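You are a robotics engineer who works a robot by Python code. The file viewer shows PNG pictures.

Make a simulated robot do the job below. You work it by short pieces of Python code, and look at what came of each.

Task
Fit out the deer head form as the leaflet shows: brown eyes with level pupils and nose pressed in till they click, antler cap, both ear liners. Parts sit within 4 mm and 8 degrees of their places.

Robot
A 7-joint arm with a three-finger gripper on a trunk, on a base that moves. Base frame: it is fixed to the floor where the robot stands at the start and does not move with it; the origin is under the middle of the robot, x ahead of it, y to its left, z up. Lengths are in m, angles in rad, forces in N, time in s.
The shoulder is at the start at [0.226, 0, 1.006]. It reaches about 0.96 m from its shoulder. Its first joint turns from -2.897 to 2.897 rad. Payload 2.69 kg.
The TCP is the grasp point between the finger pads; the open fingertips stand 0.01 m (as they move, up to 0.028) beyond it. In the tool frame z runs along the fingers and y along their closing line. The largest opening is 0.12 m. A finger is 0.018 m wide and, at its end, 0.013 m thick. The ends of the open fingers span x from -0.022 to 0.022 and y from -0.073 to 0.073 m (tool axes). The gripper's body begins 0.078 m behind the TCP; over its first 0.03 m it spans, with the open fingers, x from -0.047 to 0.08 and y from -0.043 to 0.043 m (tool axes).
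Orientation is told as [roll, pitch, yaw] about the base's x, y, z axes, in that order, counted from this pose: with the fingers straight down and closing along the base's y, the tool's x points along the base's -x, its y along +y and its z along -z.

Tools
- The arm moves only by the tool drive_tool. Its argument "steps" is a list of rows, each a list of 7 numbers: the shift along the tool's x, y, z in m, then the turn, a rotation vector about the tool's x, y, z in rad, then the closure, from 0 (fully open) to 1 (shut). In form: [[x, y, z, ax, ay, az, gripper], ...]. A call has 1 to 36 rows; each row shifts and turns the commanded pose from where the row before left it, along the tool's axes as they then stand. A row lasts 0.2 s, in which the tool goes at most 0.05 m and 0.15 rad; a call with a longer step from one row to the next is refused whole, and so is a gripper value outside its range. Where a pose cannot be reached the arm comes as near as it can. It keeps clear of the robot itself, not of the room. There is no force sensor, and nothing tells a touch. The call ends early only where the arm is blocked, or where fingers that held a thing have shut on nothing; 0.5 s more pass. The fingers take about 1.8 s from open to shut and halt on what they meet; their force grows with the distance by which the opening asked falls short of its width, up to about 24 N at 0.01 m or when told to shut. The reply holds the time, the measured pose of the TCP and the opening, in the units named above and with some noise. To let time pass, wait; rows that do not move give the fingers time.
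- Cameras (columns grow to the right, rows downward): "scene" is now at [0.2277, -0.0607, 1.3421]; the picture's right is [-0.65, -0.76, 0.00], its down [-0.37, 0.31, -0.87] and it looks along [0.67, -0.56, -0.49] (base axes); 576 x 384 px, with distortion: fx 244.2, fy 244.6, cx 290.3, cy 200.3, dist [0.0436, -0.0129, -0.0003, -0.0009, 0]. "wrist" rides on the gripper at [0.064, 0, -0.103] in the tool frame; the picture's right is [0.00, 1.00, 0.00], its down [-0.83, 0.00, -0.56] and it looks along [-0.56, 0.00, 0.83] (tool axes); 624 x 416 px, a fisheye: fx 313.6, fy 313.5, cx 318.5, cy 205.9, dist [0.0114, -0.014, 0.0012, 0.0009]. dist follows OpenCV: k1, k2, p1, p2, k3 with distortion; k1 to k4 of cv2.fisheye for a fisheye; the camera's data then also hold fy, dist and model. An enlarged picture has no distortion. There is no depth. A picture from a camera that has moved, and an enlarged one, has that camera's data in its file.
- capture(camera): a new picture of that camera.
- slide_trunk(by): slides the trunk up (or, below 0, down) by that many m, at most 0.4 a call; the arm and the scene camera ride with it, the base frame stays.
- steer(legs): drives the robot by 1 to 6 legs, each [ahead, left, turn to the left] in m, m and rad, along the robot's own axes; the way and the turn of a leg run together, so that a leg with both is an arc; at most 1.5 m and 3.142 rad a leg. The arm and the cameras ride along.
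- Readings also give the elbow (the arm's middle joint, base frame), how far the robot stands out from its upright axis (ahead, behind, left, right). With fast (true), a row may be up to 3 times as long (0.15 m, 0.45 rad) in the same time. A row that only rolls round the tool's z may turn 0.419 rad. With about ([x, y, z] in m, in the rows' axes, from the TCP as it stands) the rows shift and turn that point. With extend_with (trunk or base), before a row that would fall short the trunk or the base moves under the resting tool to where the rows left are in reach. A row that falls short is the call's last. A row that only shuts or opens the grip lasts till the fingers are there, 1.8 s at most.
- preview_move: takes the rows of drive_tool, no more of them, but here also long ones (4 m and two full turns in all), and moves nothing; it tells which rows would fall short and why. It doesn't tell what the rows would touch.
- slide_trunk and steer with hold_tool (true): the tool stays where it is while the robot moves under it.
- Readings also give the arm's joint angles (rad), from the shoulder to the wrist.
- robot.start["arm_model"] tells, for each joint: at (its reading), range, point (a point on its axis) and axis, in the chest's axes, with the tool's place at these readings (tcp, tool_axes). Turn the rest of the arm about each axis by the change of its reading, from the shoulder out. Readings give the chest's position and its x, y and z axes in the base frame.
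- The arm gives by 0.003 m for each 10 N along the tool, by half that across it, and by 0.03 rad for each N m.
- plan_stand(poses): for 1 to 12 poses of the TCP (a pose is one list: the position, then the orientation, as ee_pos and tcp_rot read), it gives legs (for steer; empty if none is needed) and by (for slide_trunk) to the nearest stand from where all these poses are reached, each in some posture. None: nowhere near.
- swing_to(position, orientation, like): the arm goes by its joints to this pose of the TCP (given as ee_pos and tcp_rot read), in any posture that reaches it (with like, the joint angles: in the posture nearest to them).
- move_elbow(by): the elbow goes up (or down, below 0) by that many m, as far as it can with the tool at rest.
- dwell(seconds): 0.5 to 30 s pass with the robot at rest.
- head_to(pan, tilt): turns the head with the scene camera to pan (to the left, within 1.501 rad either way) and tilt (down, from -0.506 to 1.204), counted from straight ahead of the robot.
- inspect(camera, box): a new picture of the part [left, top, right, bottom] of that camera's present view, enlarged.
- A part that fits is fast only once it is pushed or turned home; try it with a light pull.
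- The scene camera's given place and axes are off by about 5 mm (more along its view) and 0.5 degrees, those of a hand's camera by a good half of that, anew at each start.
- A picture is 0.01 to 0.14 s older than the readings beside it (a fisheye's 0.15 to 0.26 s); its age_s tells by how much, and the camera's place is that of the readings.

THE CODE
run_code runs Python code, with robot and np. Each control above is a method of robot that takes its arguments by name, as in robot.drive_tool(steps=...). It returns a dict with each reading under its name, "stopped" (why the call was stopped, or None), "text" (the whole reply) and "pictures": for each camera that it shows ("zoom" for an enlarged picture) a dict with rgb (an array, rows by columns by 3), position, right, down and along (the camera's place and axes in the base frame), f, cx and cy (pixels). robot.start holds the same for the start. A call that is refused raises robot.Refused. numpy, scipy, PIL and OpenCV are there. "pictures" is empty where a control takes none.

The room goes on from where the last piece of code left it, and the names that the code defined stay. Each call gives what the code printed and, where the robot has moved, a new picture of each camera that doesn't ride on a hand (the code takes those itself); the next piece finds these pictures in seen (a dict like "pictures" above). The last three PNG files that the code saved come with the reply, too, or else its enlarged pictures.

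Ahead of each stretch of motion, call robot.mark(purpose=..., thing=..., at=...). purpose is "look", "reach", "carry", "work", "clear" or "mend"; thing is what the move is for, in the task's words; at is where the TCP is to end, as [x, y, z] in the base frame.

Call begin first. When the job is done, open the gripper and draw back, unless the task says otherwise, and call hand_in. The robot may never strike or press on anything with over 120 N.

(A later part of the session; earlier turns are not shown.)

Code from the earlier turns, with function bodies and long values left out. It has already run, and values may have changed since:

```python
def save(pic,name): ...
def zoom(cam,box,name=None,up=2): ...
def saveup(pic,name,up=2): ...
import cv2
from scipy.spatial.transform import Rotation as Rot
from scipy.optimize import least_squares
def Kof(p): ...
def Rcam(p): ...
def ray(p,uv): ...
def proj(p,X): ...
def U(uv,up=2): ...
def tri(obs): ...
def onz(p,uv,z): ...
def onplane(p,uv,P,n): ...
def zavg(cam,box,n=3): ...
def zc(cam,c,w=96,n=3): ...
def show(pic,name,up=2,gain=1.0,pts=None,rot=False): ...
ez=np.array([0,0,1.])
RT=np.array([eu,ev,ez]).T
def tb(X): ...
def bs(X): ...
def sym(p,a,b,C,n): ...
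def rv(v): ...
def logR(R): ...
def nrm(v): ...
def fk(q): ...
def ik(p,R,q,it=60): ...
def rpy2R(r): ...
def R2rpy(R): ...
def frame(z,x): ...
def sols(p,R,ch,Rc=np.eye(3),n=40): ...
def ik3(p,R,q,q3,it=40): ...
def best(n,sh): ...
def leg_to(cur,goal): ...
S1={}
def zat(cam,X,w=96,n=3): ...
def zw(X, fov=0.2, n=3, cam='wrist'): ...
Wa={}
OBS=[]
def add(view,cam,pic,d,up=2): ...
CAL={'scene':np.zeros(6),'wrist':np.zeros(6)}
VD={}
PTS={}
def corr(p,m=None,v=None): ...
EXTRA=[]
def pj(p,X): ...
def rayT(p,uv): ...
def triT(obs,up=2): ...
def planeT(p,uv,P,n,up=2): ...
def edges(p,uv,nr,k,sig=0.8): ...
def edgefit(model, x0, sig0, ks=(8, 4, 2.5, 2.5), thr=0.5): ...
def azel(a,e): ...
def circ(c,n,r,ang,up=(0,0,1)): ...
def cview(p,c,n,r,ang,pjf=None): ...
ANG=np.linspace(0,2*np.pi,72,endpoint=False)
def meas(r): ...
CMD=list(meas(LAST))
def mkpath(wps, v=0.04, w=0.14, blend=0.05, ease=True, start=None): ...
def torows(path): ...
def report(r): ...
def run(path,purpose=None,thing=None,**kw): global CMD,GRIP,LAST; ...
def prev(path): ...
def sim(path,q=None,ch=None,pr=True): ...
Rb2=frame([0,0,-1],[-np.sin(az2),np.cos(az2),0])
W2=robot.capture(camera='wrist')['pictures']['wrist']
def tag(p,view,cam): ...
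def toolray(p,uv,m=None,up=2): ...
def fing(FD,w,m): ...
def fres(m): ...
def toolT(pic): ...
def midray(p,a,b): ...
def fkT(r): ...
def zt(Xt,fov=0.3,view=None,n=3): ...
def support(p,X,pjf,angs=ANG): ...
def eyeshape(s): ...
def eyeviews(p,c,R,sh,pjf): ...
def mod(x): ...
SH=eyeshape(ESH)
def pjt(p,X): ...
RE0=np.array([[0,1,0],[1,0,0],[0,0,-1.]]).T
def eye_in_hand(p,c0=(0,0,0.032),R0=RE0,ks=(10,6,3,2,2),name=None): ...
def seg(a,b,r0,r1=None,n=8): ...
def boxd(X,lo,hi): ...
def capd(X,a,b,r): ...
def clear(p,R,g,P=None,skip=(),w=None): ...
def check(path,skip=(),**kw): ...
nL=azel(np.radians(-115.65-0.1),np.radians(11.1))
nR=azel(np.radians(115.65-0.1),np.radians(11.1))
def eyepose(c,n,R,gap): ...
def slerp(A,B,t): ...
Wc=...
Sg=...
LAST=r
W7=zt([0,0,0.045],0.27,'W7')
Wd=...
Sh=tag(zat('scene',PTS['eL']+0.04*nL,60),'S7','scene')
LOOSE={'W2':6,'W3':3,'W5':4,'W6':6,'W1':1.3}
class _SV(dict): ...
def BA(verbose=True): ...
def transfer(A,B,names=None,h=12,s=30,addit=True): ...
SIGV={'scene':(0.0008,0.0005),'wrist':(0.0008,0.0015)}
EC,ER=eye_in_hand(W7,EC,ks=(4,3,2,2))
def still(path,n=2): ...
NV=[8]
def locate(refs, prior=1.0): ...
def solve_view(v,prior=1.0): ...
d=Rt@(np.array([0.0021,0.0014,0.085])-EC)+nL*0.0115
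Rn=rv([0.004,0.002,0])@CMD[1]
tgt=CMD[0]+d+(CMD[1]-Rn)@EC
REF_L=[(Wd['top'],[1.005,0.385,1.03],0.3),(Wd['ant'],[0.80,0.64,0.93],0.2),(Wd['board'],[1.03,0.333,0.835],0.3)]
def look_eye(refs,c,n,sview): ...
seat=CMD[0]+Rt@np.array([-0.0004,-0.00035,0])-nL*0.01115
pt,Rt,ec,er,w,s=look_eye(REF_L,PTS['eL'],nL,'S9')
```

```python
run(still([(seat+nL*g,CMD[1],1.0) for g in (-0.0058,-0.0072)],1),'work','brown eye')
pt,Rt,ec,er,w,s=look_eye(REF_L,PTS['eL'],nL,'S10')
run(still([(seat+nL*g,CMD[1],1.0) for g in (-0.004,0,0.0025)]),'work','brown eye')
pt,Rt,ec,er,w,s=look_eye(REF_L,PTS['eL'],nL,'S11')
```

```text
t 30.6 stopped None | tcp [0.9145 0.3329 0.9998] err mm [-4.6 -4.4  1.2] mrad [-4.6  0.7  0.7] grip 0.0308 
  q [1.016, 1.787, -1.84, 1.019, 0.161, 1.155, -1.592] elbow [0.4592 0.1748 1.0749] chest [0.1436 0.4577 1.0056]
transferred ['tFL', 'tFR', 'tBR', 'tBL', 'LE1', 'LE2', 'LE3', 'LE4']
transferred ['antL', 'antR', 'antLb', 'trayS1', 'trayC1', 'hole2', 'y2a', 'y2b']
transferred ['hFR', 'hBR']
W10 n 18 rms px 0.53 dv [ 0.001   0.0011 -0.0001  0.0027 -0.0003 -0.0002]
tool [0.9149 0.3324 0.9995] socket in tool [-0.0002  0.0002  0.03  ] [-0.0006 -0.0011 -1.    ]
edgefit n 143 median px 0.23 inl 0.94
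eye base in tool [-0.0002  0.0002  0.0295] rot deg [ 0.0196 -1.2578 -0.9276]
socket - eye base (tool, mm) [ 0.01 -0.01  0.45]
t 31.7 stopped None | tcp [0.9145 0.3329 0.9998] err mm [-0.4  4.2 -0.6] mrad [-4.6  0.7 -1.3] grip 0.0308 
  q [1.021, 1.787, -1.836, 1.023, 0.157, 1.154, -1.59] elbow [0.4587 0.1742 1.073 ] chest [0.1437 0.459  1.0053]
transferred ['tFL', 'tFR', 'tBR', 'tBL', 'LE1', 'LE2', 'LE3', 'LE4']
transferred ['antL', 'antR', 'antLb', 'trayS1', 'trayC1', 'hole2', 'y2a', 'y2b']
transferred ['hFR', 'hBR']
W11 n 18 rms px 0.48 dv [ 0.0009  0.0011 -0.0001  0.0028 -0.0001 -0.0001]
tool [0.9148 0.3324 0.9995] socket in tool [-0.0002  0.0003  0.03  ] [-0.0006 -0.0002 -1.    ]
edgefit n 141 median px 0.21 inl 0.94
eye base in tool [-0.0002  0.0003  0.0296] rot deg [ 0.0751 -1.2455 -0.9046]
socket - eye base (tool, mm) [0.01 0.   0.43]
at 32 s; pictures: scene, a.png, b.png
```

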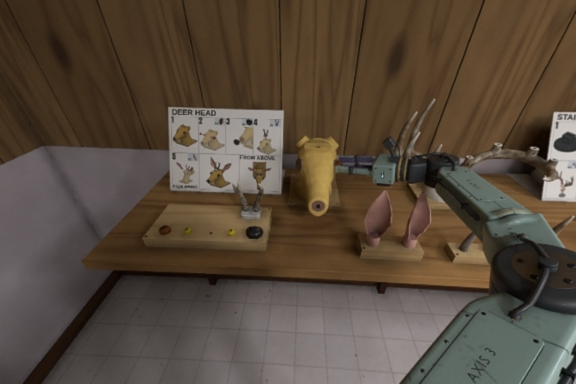

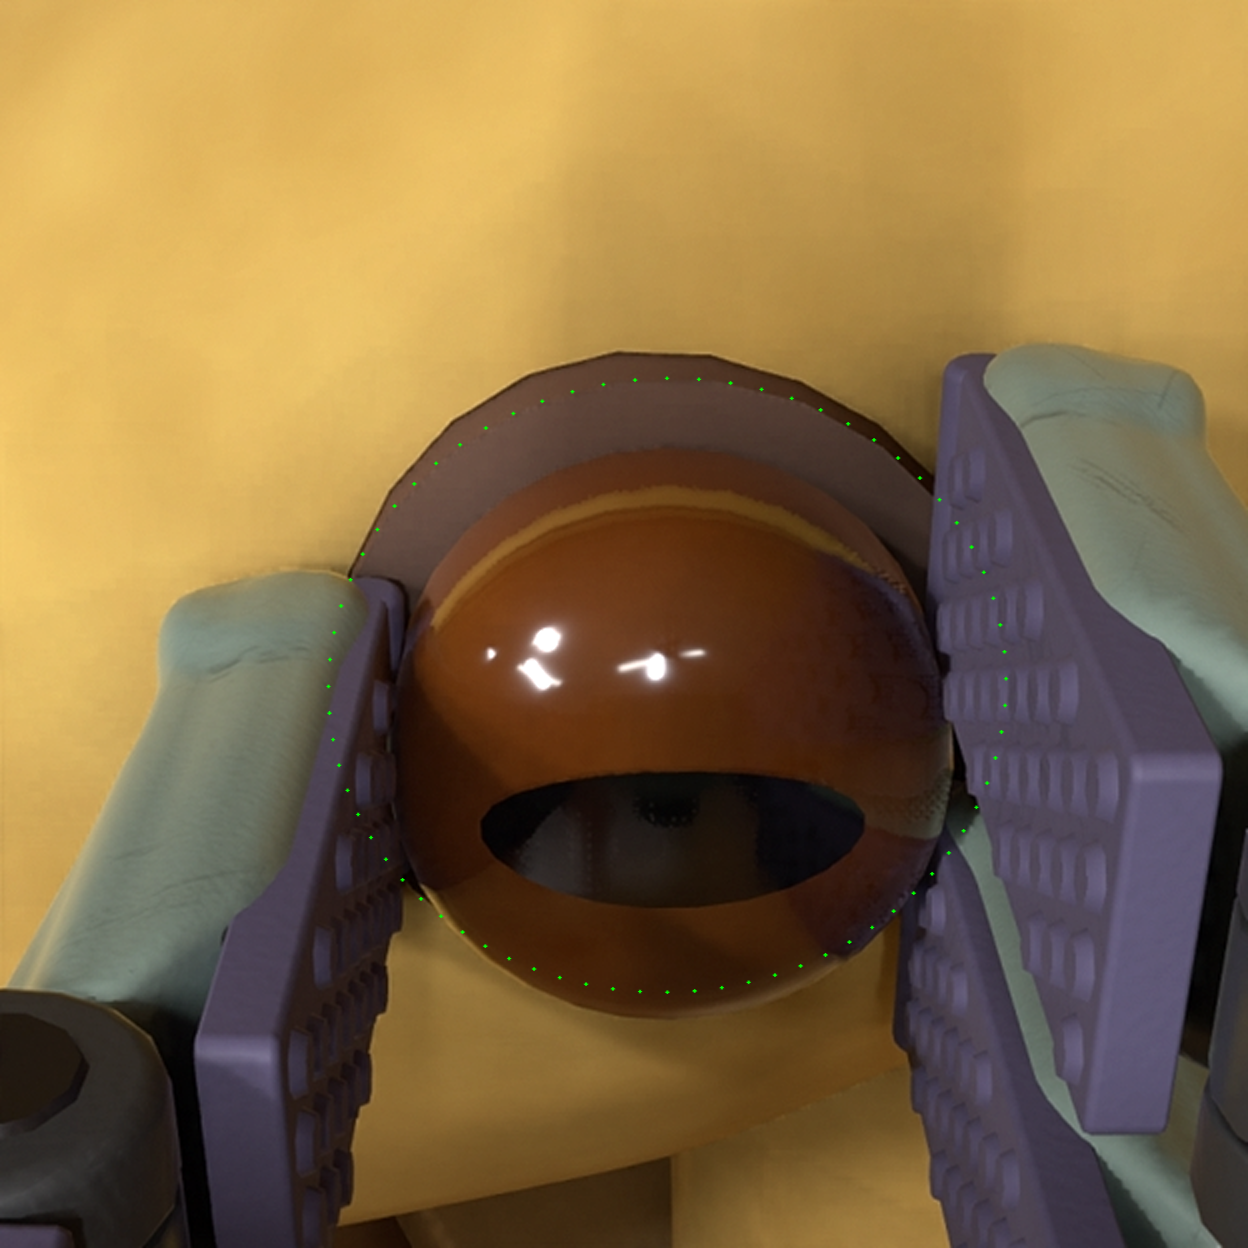

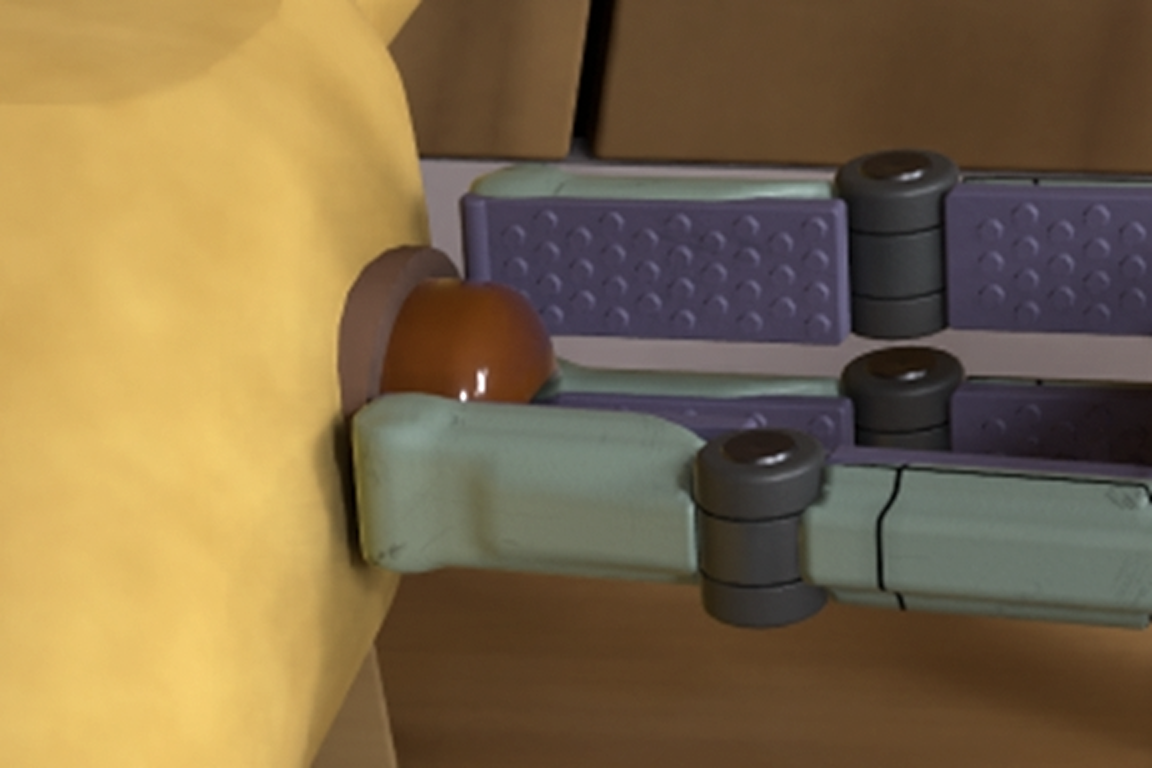

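```python
s0=seat-nL*0.001
path=[(s0,CMD[1],1.0),(s0,CMD[1],0.58)]
path+=mkpath([(s0+nL*0.035,None,0.55),([0.86,0.30,1.11],slerp(CMD[1],Rb2,0.25),0.55)],blend=0.02,start=path[-1])
check(path)
run(path,'clear','brown eye')
for uv in [(100,340),(68,538),(0,230),(0,625)]: print(planeT(W2,uv,[0,0,0],ez))
s=tag(zat('scene',PTS['eL'],48),'S12','scene'); show(s,'b.png',gain=1.4)
```

```text
[0.916 0.332 1.   ]  [ 1.02  1.78 -1.84  1.01  0.16  1.16 -1.59] el [0.46 0.18 1.07] [('head', 0.006, 'fing'), ('earB', 0.013, 'fore')]
[0.916 0.332 1.   ]  [ 1.02  1.78 -1.84  1.01  0.16  1.16 -1.59] el [0.46 0.18 1.07] [('head', 0.005, 'fing'), ('earB', 0.013, 'fore')]
[0.909 0.316 1.003]  [ 1.04  1.78 -1.84  0.99  0.16  1.2  -1.59] el [0.45 0.17 1.07] [('earB', 0.023, 'wr'), ('head', 0.023, 'fing')]
[0.892 0.301 1.029]  [ 1.05  1.86 -1.84  0.96  0.13  1.28 -1.56] el [0.45 0.17 1.1 ] [('earB', 0.036, 'body'), ('earA', 0.046, 'body')]
[0.879 0.3   1.064]  [ 1.03  1.95 -1.86  0.92  0.08  1.37 -1.53] el [0.45 0.19 1.13] [('earA', 0.062, 'body'), ('earB', 0.065, 'box')]
[0.865 0.3   1.098]  [ 1.    2.03 -1.87  0.85  0.04  1.48 -1.5 ] el [0.45 0.2  1.16] [('earA', 0.09, 'prox'), ('head', 0.099, 'fing')]
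[0.86 0.3  1.11]  [ 0.98  2.06 -1.88  0.82  0.02  1.52 -1.49] el [0.45 0.21 1.16] [('earA', 0.101, 'prox'), ('head', 0.108, 'fing')]
t 34.0 stopped None | tcp [0.8591 0.3026 1.1105] err mm [-0.9  2.6  0.5] mrad [-4.7  4.1 -3.8] grip 0.0534 
  q [1.004, 2.004, -1.724, 0.841, -0.131, 1.508, -1.421] elbow [0.4481 0.2017 1.1505] chest [0.1438 0.4602 1.0055]
[-0.3548  0.0051  0.    ]
[-0.8375 -0.8644  0.    ]
[-0.7129  0.2568  0.    ]
[-2.0482 -2.0481  0.    ]
at 34 s; pictures: scene, b.png
```

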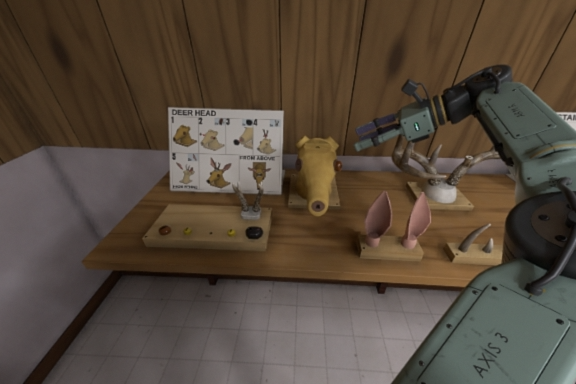

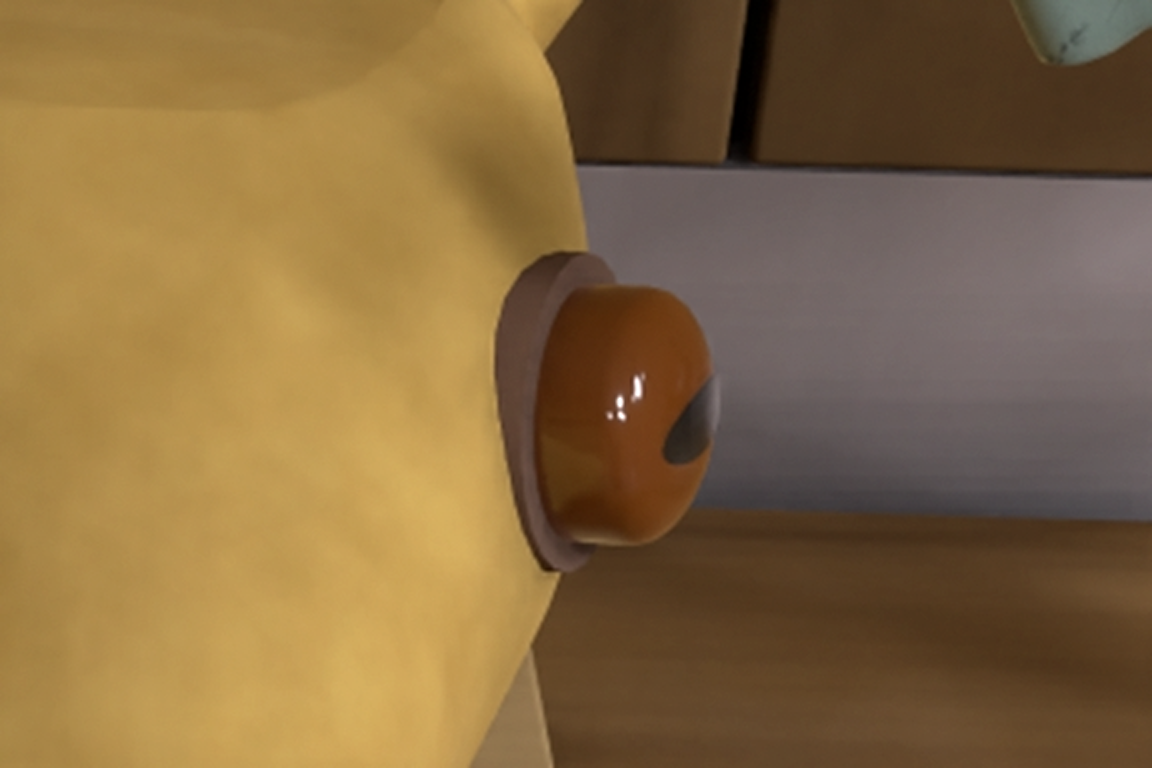

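```python
pics=[Wa['b1'],S1['eyes']]
def mod(x):
    out=[]
    for i,p in enumerate(pics): out+=eyeviews(p,x[:3]+x[4+3*i:7+3*i],rv([0,0,x[3]]),SH,pj)
    return out
b1=(PTS['b1a']+PTS['b1b'])/2
x=edgefit(mod,np.r_[b1[:2],0.8503,np.radians(-42.6),np.zeros(6)],[.001,.001,.0005,.05]+[.0002]*6,ks=(5,3,2,2)); b1=x[:3]; az1=x[3]; print(b1,np.degrees(az1))
TILT=np.radians(3)
Rb1=frame([0,0,-1],[-np.sin(az1),np.cos(az1),0])@rv([0,-TILT,0]); print(Rb1[:,0])
ReR=frame(-nR,ez)@rv([0,-TILT,0]); print(ReR[:,2])
robot.mark(purpose='reach',thing='second brown eye',at=[float(x) for x in bs(CMD[0]+[-0.06,0.23,0])])
m0=meas(LAST); c0=(tb(LAST['chest position']),RT.T@np.array(LAST['chest axes']).T)
r=robot.steer(legs=[[-0.06,0.23,0.0]]); print(r['stopped']); LAST=r
def rebase(m0):
    m1=meas(LAST); CMD[0]=CMD[0]+m1[0]-m0[0]; CMD[1]=m1[1]@m0[1].T@CMD[1]
rebase(m0); report(r)
hov=b1-Rb1@[0,0,0.031]+[0,0,0.035]
path=mkpath([([0.765,0.76,1.03],slerp(CMD[1],Rb1,0.8),0.55),(hov+[0,0,0.03],Rb1,None),(hov,Rb1,0.6)],v=0.045,blend=0.06)
check(path)
q=sim(path,pr=False)[-1][0]
preR=PTS['eR']+nR*0.05-ReR@[0,0,0.031]+[0,0,0.006]
p2=mkpath([(hov+[0,0,0.06],None,1),([0.83,0.68,1.07],slerp(Rb1,ReR,0.6),None),(preR+[0,0,0.04],slerp(Rb1,ReR,0.93),None),(preR,ReR,None)],start=(hov,Rb1,1)); print(); check(p2+[(PTS['eR']-ReR@[0,0,0.031],ReR,1)],q=q)
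```

```text
edgefit n 287 median px 0.24 inl 0.97
[0.7682 0.8463 0.8499] -39.84080070874041
[ 0.6398  0.7668 -0.0523]
[ 0.4183 -0.875  -0.2436]
stopped in leg 1: the robot was blocked (the scanner: something stands in the base's way); the commanded pose is now the measured one
t 40.3 stopped stopped in leg 1: the robot was blocked (the scanner: something stands in the base's way); the commanded pose is now the measured one | tcp [0.8073 0.4986 1.1106] err mm [-0.9  2.6  0.5] mrad [-4.7  4.1 -3.8] grip 0.0534 
  q [1.004, 2.002, -1.724, 0.838, -0.129, 1.51, -1.422] elbow [0.3986 0.3958 1.1505] chest [0.0926 0.654  1.0063]
[0.805 0.514 1.105]  [ 1.03  2.04 -1.74  0.94 -0.14  1.45 -1.38] el [0.39 0.39 1.16] [('ant', 0.11, 'fing'), ('head', 0.112, 'fing')]
[0.799 0.551 1.093]  [ 1.05  2.14 -1.77  1.11 -0.18  1.33 -1.28] el [0.38 0.4  1.19] [('ant', 0.084, 'fing'), ('head', 0.128, 'fing')]
[0.793 0.588 1.082]  [ 1.05  2.16 -1.7   1.22 -0.33  1.27 -1.1 ] el [0.37 0.41 1.2 ] [('ant', 0.067, 'fing'), ('head', 0.148, 'fing')]
[0.787 0.625 1.071]  [ 1.01  2.16 -1.62  1.3  -0.52  1.26 -0.88] el [0.38 0.42 1.21] [('ant', 0.061, 'fing'), ('head', 0.172, 'fing')]
[0.781 0.661 1.06 ]  [ 0.94  2.16 -1.58  1.35 -0.67  1.29 -0.67] el [0.4  0.43 1.21] [('ant', 0.05, 'fing'), ('head', 0.2, 'fing')]
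[0.775 0.698 1.049]  [ 0.83  2.16 -1.57  1.36 -0.79  1.36 -0.49] el [0.42 0.46 1.21] [('ant', 0.046, 'fing'), ('head', 0.23, 'fing')]
[0.77  0.735 1.035]  [ 0.7   2.16 -1.6   1.35 -0.88  1.44 -0.33] el [0.44 0.49 1.21] [('ant', 0.064, 'fing'), ('leaf', 0.261, 'fing')]
[0.767 0.772 1.014]  [ 0.56  2.16 -1.67  1.31 -0.92  1.5  -0.22] el [0.47 0.52 1.2 ] [('ant', 0.09, 'fing'), ('leaf', 0.252, 'fing')]
[0.767 0.805 0.987]  [ 0.42  2.14 -1.76  1.26 -0.95  1.53 -0.13] el [0.49 0.56 1.2 ] [('ant', 0.117, 'fing'), ('leaf', 0.238, 'fing')]
[0.769 0.834 0.956]  [ 0.3   2.1  -1.84  1.19 -0.98  1.56 -0.07] el [0.5  0.59 1.18] [('ant', 0.143, 'fing'), ('leaf', 0.222, 'fing')]
[0.769 0.848 0.931]  [ 0.24  2.07 -1.88  1.17 -1.    1.56 -0.04] el [0.51 0.61 1.17] [('ant', 0.158, 'body'), ('leaf', 0.212, 'fing')]
[0.769 0.848 0.916]  [ 0.25  2.05 -1.89  1.19 -1.01  1.54 -0.03] el [0.52 0.61 1.16] [('ant', 0.156, 'body'), ('leaf', 0.208, 'fing')]

[0.769 0.848 0.936]  [ 0.24  2.07 -1.87  1.16 -1.    1.57 -0.04] el [0.51 0.61 1.17] [('ant', 0.159, 'body'), ('leaf', 0.221, 'fing')]
[0.772 0.839 0.972]  [ 0.26  2.13 -1.86  1.16 -0.99  1.59 -0.01] el [0.5  0.61 1.19] [('ant', 0.157, 'prox'), ('leaf', 0.234, 'fing')]
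[0.778 0.822 0.989]  [ 0.32  2.16 -1.81  1.23 -1.06  1.55  0.11] el [0.49 0.59 1.2 ] [('ant', 0.138, 'fing'), ('leaf', 0.239, 'fing')]
[0.785 0.805 1.   ]  [ 0.39  2.16 -1.73  1.3  -1.16  1.54  0.24] el [0.49 0.57 1.2 ] [('ant', 0.119, 'fing'), ('leaf', 0.241, 'fing')]
[0.791 0.788 1.009]  [ 0.45  2.16 -1.68  1.36 -1.26  1.52  0.38] el [0.48 0.56 1.2 ] [('ant', 0.102, 'fing'), ('leaf', 0.243, 'fing')]
[0.797 0.772 1.019]  [ 0.49  2.16 -1.64  1.42 -1.36  1.52  0.5 ] el [0.47 0.54 1.21] [('ant', 0.086, 'fing'), ('leaf', 0.246, 'fing')]
[0.803 0.755 1.028]  [ 0.53  2.16 -1.61  1.47 -1.46  1.52  0.63] el [0.47 0.53 1.21] [('ant', 0.073, 'fing'), ('leaf', 0.25, 'fing')]
[0.809 0.738 1.038]  [ 0.56  2.16 -1.59  1.51 -1.55  1.53  0.75] el [0.46 0.53 1.21] [('ant', 0.063, 'fing'), ('leaf', 0.252, 'fing')]
[0.815 0.721 1.047]  [ 0.58  2.16 -1.58  1.54 -1.64  1.55  0.87] el [0.46 0.52 1.21] [('ant', 0.059, 'fing'), ('head', 0.242, 'fing')]
[0.822 0.703 1.055]  [ 0.59  2.16 -1.58  1.56 -1.73  1.57  0.98] el [0.46 0.52 1.21] [('ant', 0.057, 'fing'), ('head', 0.227, 'fing')]
[0.829 0.684 1.062]  [ 0.6   2.16 -1.6   1.57 -1.81  1.59  1.09] el [0.46 0.51 1.21] [('ant', 0.056, 'fing'), ('head', 0.211, 'fing')]
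[0.838 0.664 1.066]  [ 0.6   2.16 -1.63  1.57 -1.89  1.61  1.2 ] el [0.46 0.51 1.21] [('ant', 0.059, 'fing'), ('head', 0.192, 'fing')]
[0.848 0.641 1.066]  [ 0.6   2.16 -1.68  1.56 -1.96  1.62  1.31] el [0.46 0.51 1.2 ] [('ant', 0.064, 'fing'), ('head', 0.171, 'fing')]
[0.86  0.616 1.064]  [ 0.58  2.15 -1.73  1.53 -2.04  1.63  1.42] el [0.47 0.52 1.2 ] [('ant', 0.06, 'fing'), ('head', 0.146, 'fing')]
[0.872 0.592 1.061]  [ 0.56  2.13 -1.79  1.49 -2.11  1.65  1.52] el [0.47 0.52 1.19] [('ant', 0.062, 'fing'), ('head', 0.122, 'fing')]
[0.883 0.568 1.057]  [ 0.54  2.1  -1.84  1.43 -2.18  1.67  1.62] el [0.48 0.52 1.18] [('ant', 0.06, 'box'), ('head', 0.098, 'fing')]
[0.892 0.549 1.048]  [ 0.5   2.06 -1.9   1.36 -2.25  1.7   1.72] el [0.49 0.53 1.17] [('ant', 0.051, 'box'), ('head', 0.076, 'fing')]
[0.894 0.545 1.029]  [ 0.46  2.02 -1.94  1.33 -2.29  1.75  1.82] el [0.5  0.54 1.15] [('ant', 0.032, 'box'), ('head', 0.064, 'fing')]
[0.894 0.545 1.017]  [ 0.44  1.99 -1.96  1.31 -2.31  1.77  1.87] el [0.51 0.54 1.14] [('ant', 0.018, 'box'), ('head', 0.061, 'fing')]
[0.915 0.501 1.001]  [ 0.47  1.95 -1.99  1.23 -2.35  1.67  1.84] el [0.51 0.53 1.13] [('head', 0.01, 'fing'), ('ant', 0.012, 'box')]
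at 40 s; pictures: scene
```

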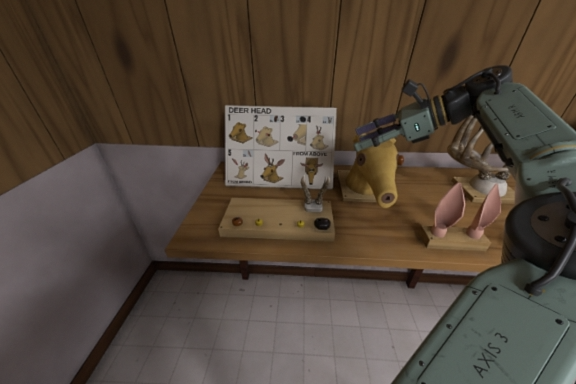

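```python
CMD=list(meas(LAST))
S13={'ears':tag(zat('scene',[0.755,0.215,0.91],120),'S13','scene'),'cap':tag(zat('scene',[0.82,0.55,0.91],130),'S13','scene'),'eyes':tag(zat('scene',[0.77,0.79,0.86],90),'S13','scene')}
path=still(mkpath([([0.765,0.76,1.03],slerp(CMD[1],Rb1,0.7),0.55),(hov+[0,0,0.03],Rb1,None),(hov,Rb1,0.6)],v=0.045,blend=0.06))
prev(path); run(path,'reach','second brown eye')
w=zt([0,0,0.06],0.4,'W12'); NV[0]=13; Wb1=w
p,R=meas(LAST); ec,er=eye_in_hand(w,R.T@(b1-p),R.T@rv([0,0,az1]),name='a.png'); print(R.T@(b1-p))
```

```text
every row is in reach
t 43.0 stopped None | tcp [0.7717 0.8461 0.9154] err mm [ 2.4 -1.4 -0.5] mrad [-6.1 -0.1 -3.2] grip 0.0476 
  q [0.276, 1.887, -1.628, 1.187, -1.258, 1.693, 0.04] elbow [0.5333 0.5926 1.1146] chest [0.0925 0.6541 1.0058]
edgefit n 139 median px 0.01 inl 0.99
eye base in tool [ 0.0005 -0.0022  0.064 ] rot deg [ 0.0464 -0.4707  0.3526]
[ 0.0017 -0.003   0.0655]
at 43 s; pictures: scene, a.png
```

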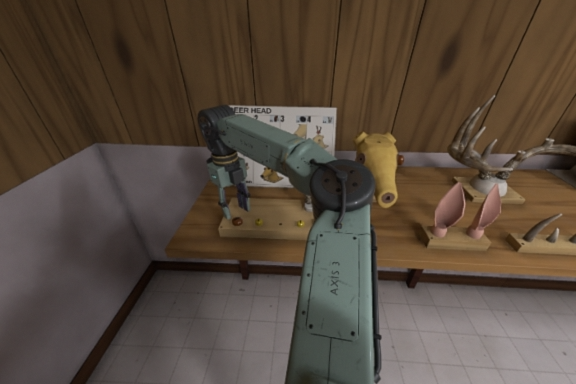

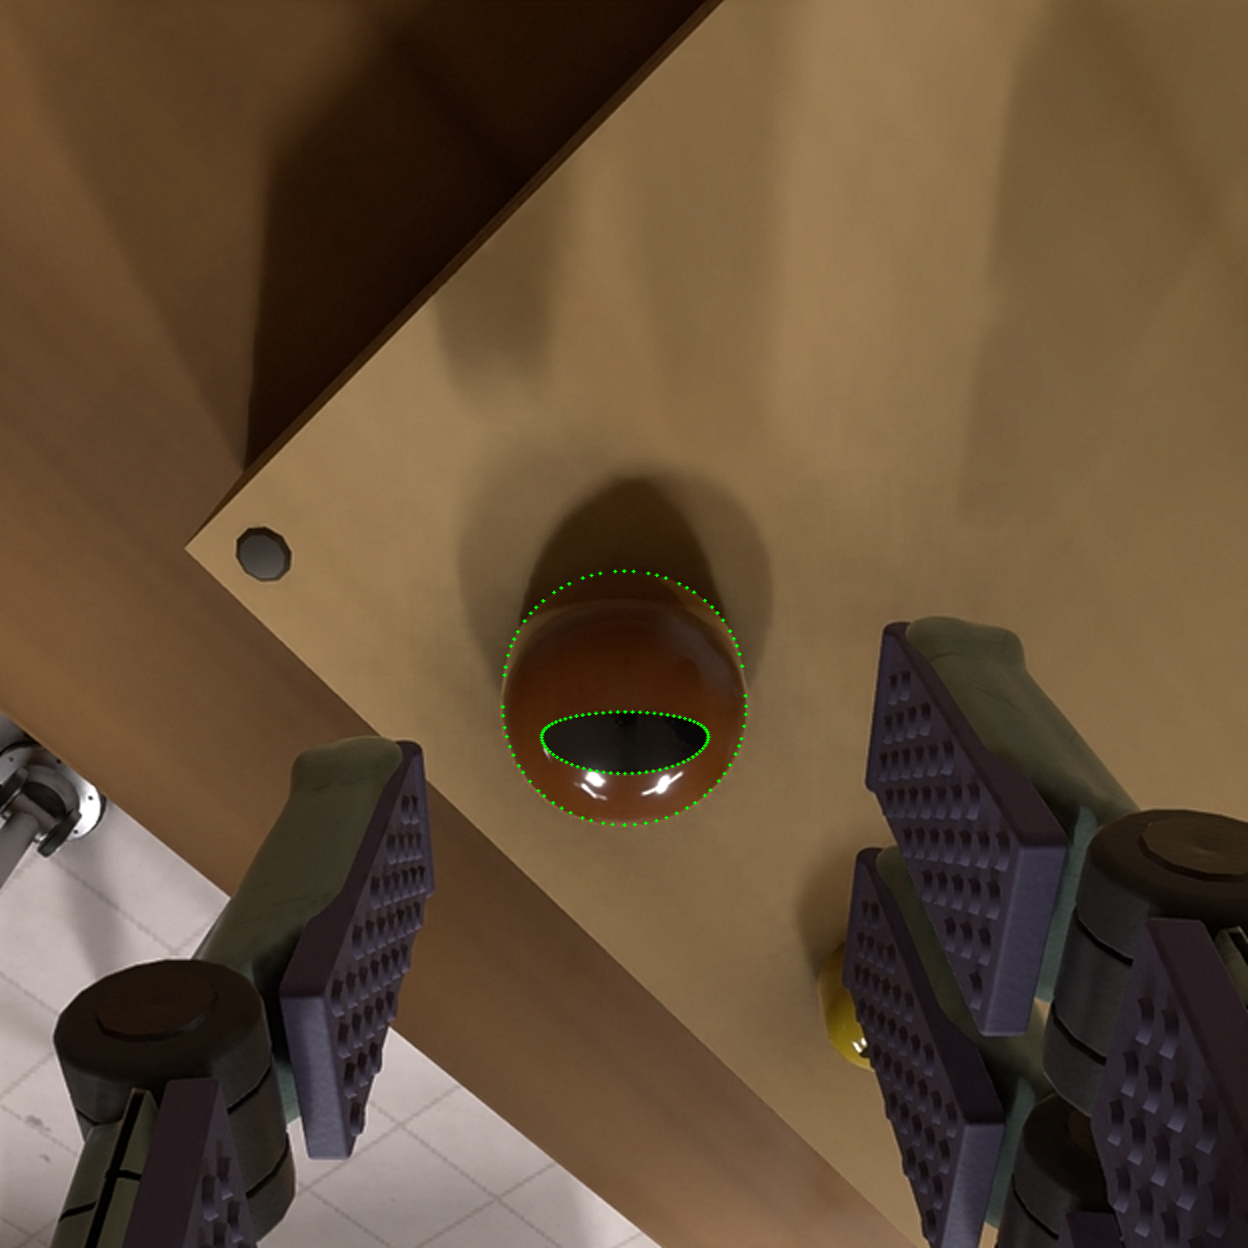

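```python
S14={'top':tag(zat('scene',[0.97,0.414,1.01],66),'S14','scene'),'nose':tag(zat('scene',[0.80,0.414,0.95],66),'S14','scene')}
add('W12','wrist',Wb1,dict(trayS1=(264,553.5),trayC1=(186,548)))
tgt=CMD[0]+CMD[1]@(ec-[0.0002,0,0.0303])
run(still(mkpath([(tgt,None,0.65)],v=0.018),1),'reach','second brown eye')
w=zt([0,0,0.03],0.3); ec,er=eye_in_hand(w,[0,0,0.0303],er,name='a.png'); show(S14['top'],'b.png',gain=1.3)
```

```text
t 43.9 stopped None | tcp [0.7679 0.8475 0.8805] err mm [ 1.2 -0.4 -1.7] mrad [-4.5 -2.8 -2.1] grip 0.0414 
  q [0.291, 1.847, -1.653, 1.237, -1.286, 1.641, 0.065] elbow [0.5321 0.5889 1.1051] chest [0.0923 0.654  1.0059]
edgefit n 144 median px 0.23 inl 0.99
eye base in tool [-0.0002  0.      0.0304] rot deg [ 0.0987 -0.4458 -0.0061]
at 44 s; pictures: scene, a.png, b.png
```

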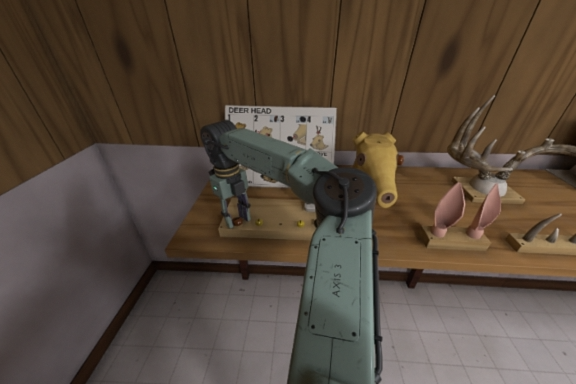

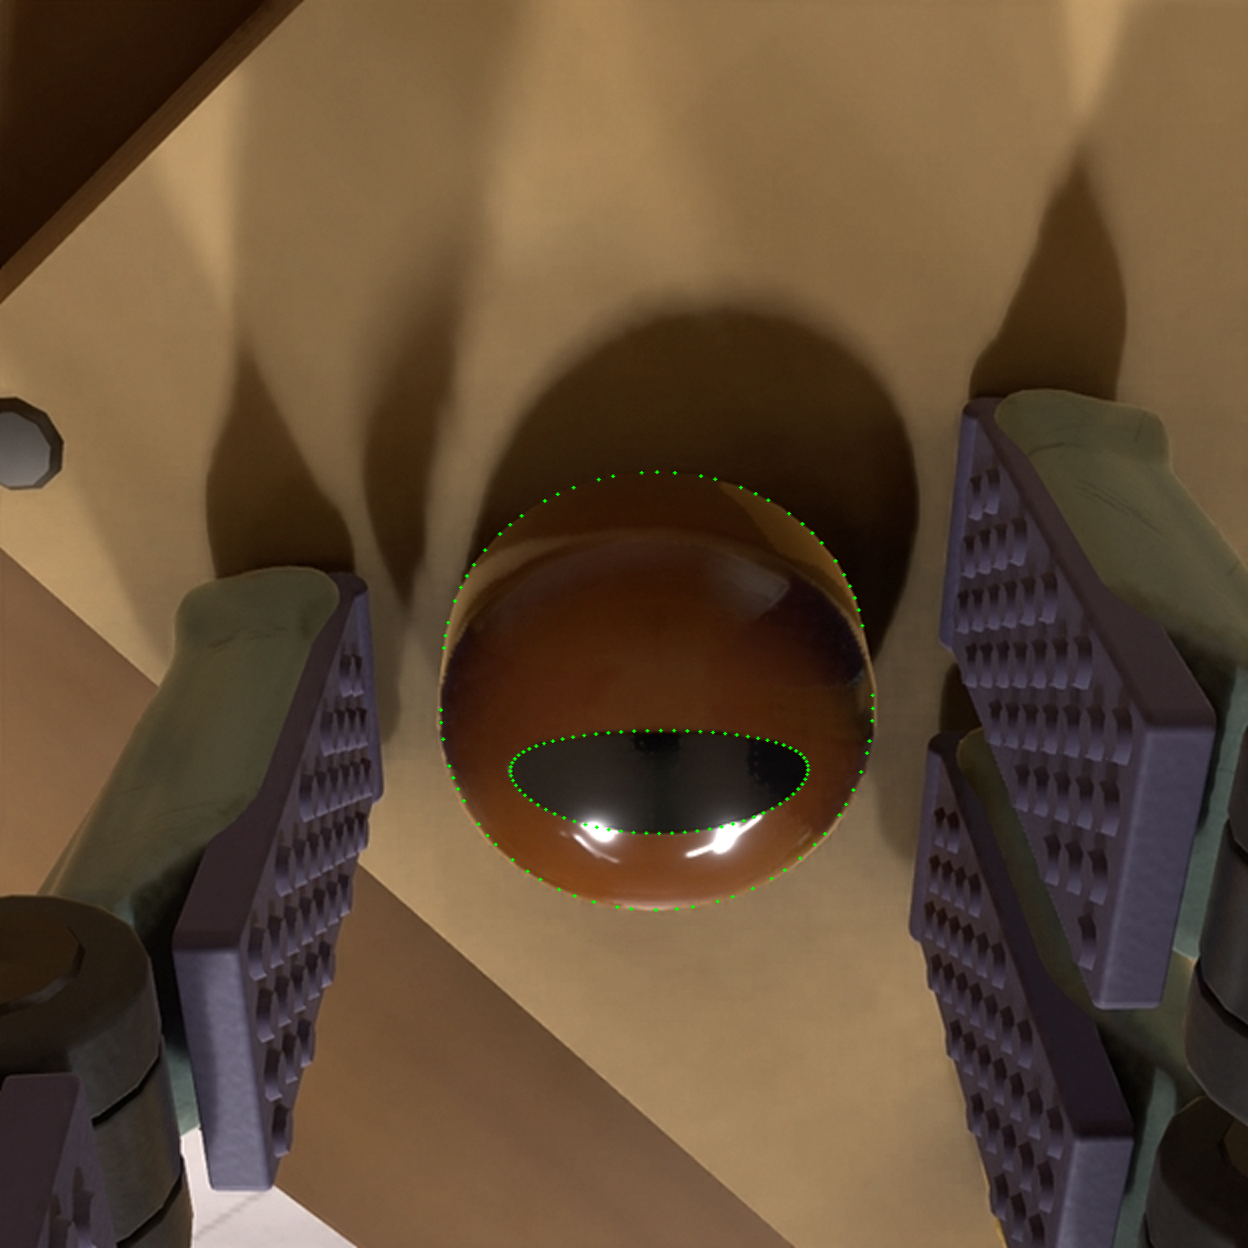

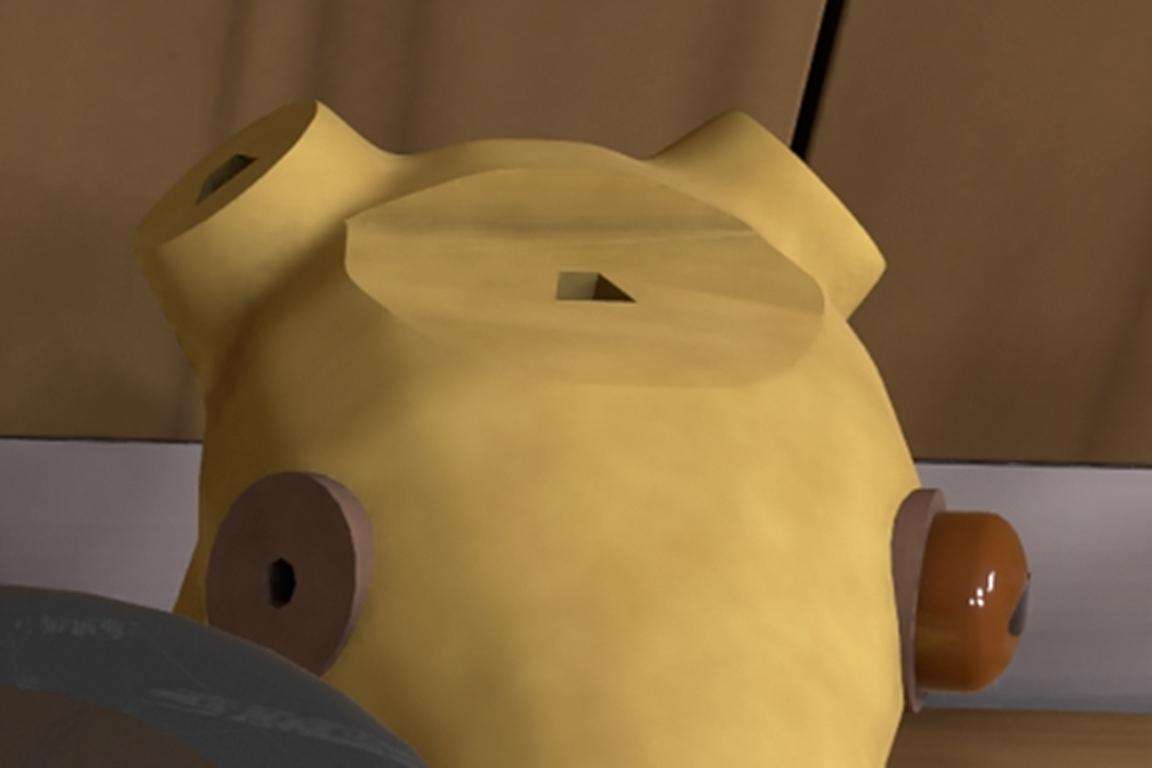

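```python
add('S14','scene',S14['top'],dict(eR=(281,583),tFL=(555,300),tFR=(637,303),tBR=(599,272),tBL=(559,271),RE1=(258,157),RE2=(235,154),RE3=(207,177),RE4=(196,203)))
p0=CMD[0].copy()
run([(p0,CMD[1],1.0)],'reach','second brown eye')
run(mkpath([(p0+[0,0,0.035],None,None)],v=0.018),'carry','second brown eye')
w=zt([0,0,0.03],0.26); EC,ER=eye_in_hand(w,[0,0,0.0303],RE0,name='a.png')
```

```text
t 44.9 stopped None | tcp [0.7682 0.8471 0.8807] err mm [ 1.5 -0.7 -1.5] mrad [-1.1 -0.4 -7.4] grip 0.0305 
  q [0.293, 1.845, -1.651, 1.236, -1.283, 1.641, 0.065] elbow [0.5371 0.5854 1.1011] chest [0.0924 0.6539 1.0058]
t 45.7 stopped None | tcp [0.7684 0.8489 0.9161] err mm [ 1.8  1.1 -1.1] mrad [ 2.3  0.7 -5.5] grip 0.0305 
  q [0.279, 1.887, -1.623, 1.192, -1.255, 1.691, 0.045] elbow [0.5306 0.5945 1.1162] chest [0.0925 0.654  1.0058]
edgefit n 144 median px 0.25 inl 0.95
eye base in tool [0.0002 0.0003 0.0305] rot deg [-0.0391  1.9404 -0.3548]
at 46 s; pictures: scene, a.png
```

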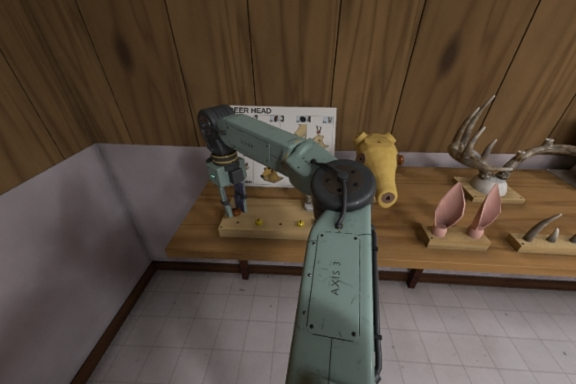

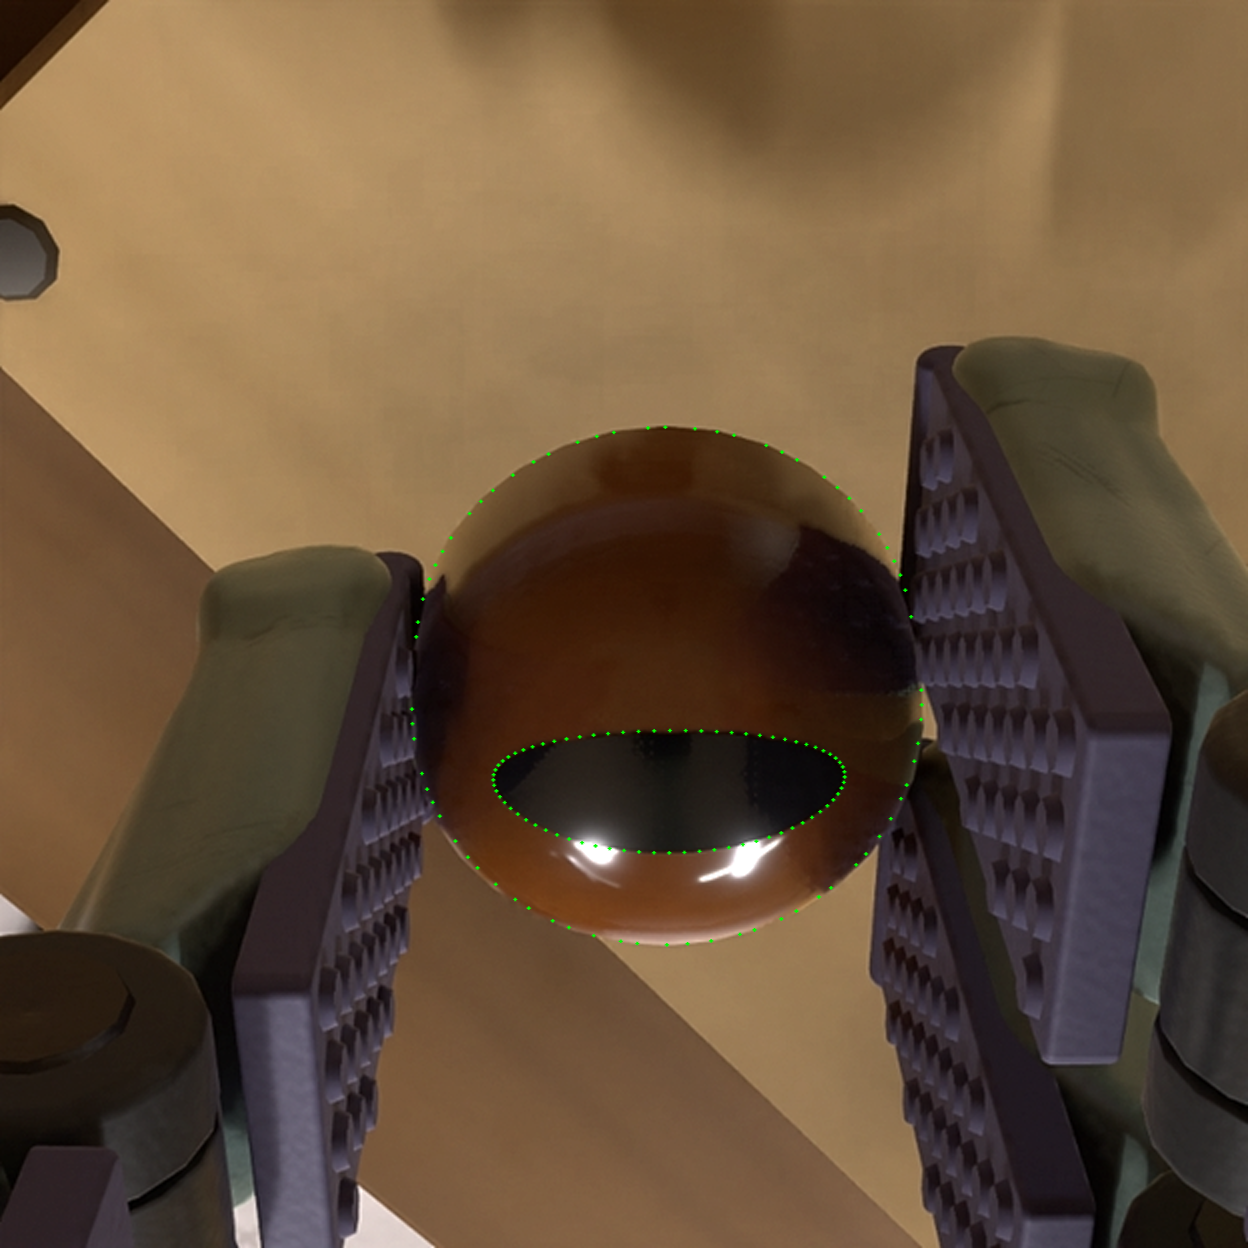

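```python
ReR=frame(-nR,ez)@rv([0,-np.radians(2.6),0])@rv([0,0,np.radians(0.3)])
preR=PTS['eR']+nR*0.04-ReR@EC+[0,0,0.010]
path=still(mkpath([(CMD[0]+[0,0,0.06],None,1),([0.83,0.68,1.07],slerp(Rb1,ReR,0.6),None),(preR+[0,0,0.04],slerp(Rb1,ReR,0.93),None),(preR,ReR,None)],w=0.148))
prev(path); run(path,'carry','second brown eye')
v='W13'; NV[0]=14
wf=tag(robot.capture(camera='wrist')['pictures']['wrist'],v,'wrist'); show(wf,'a.png',gain=1.4)
We={'top':tag(zw([0.99,0.45,1.02],0.33),v,'wrist')}; show(We['top'],'b.png',gain=1.4)
s=tag(zat('scene',[0.85,0.6,1.0],130),'S15','scene'); show(s,'c.png',gain=1.4)
```

```text
every row is in reach
t 49.8 stopped None | tcp [0.9006 0.5352 1.0182] err mm [ 2.3 -0.7 -0.2] mrad [-0.5  0.2  0.6] grip 0.0305 
  q [0.478, 1.904, -1.841, 1.286, -2.456, 1.808, 1.796] elbow [0.5124 0.5257 1.1161] chest [0.0925 0.654  1.0059]
at 50 s; pictures: scene, a.png, b.png, c.png
```

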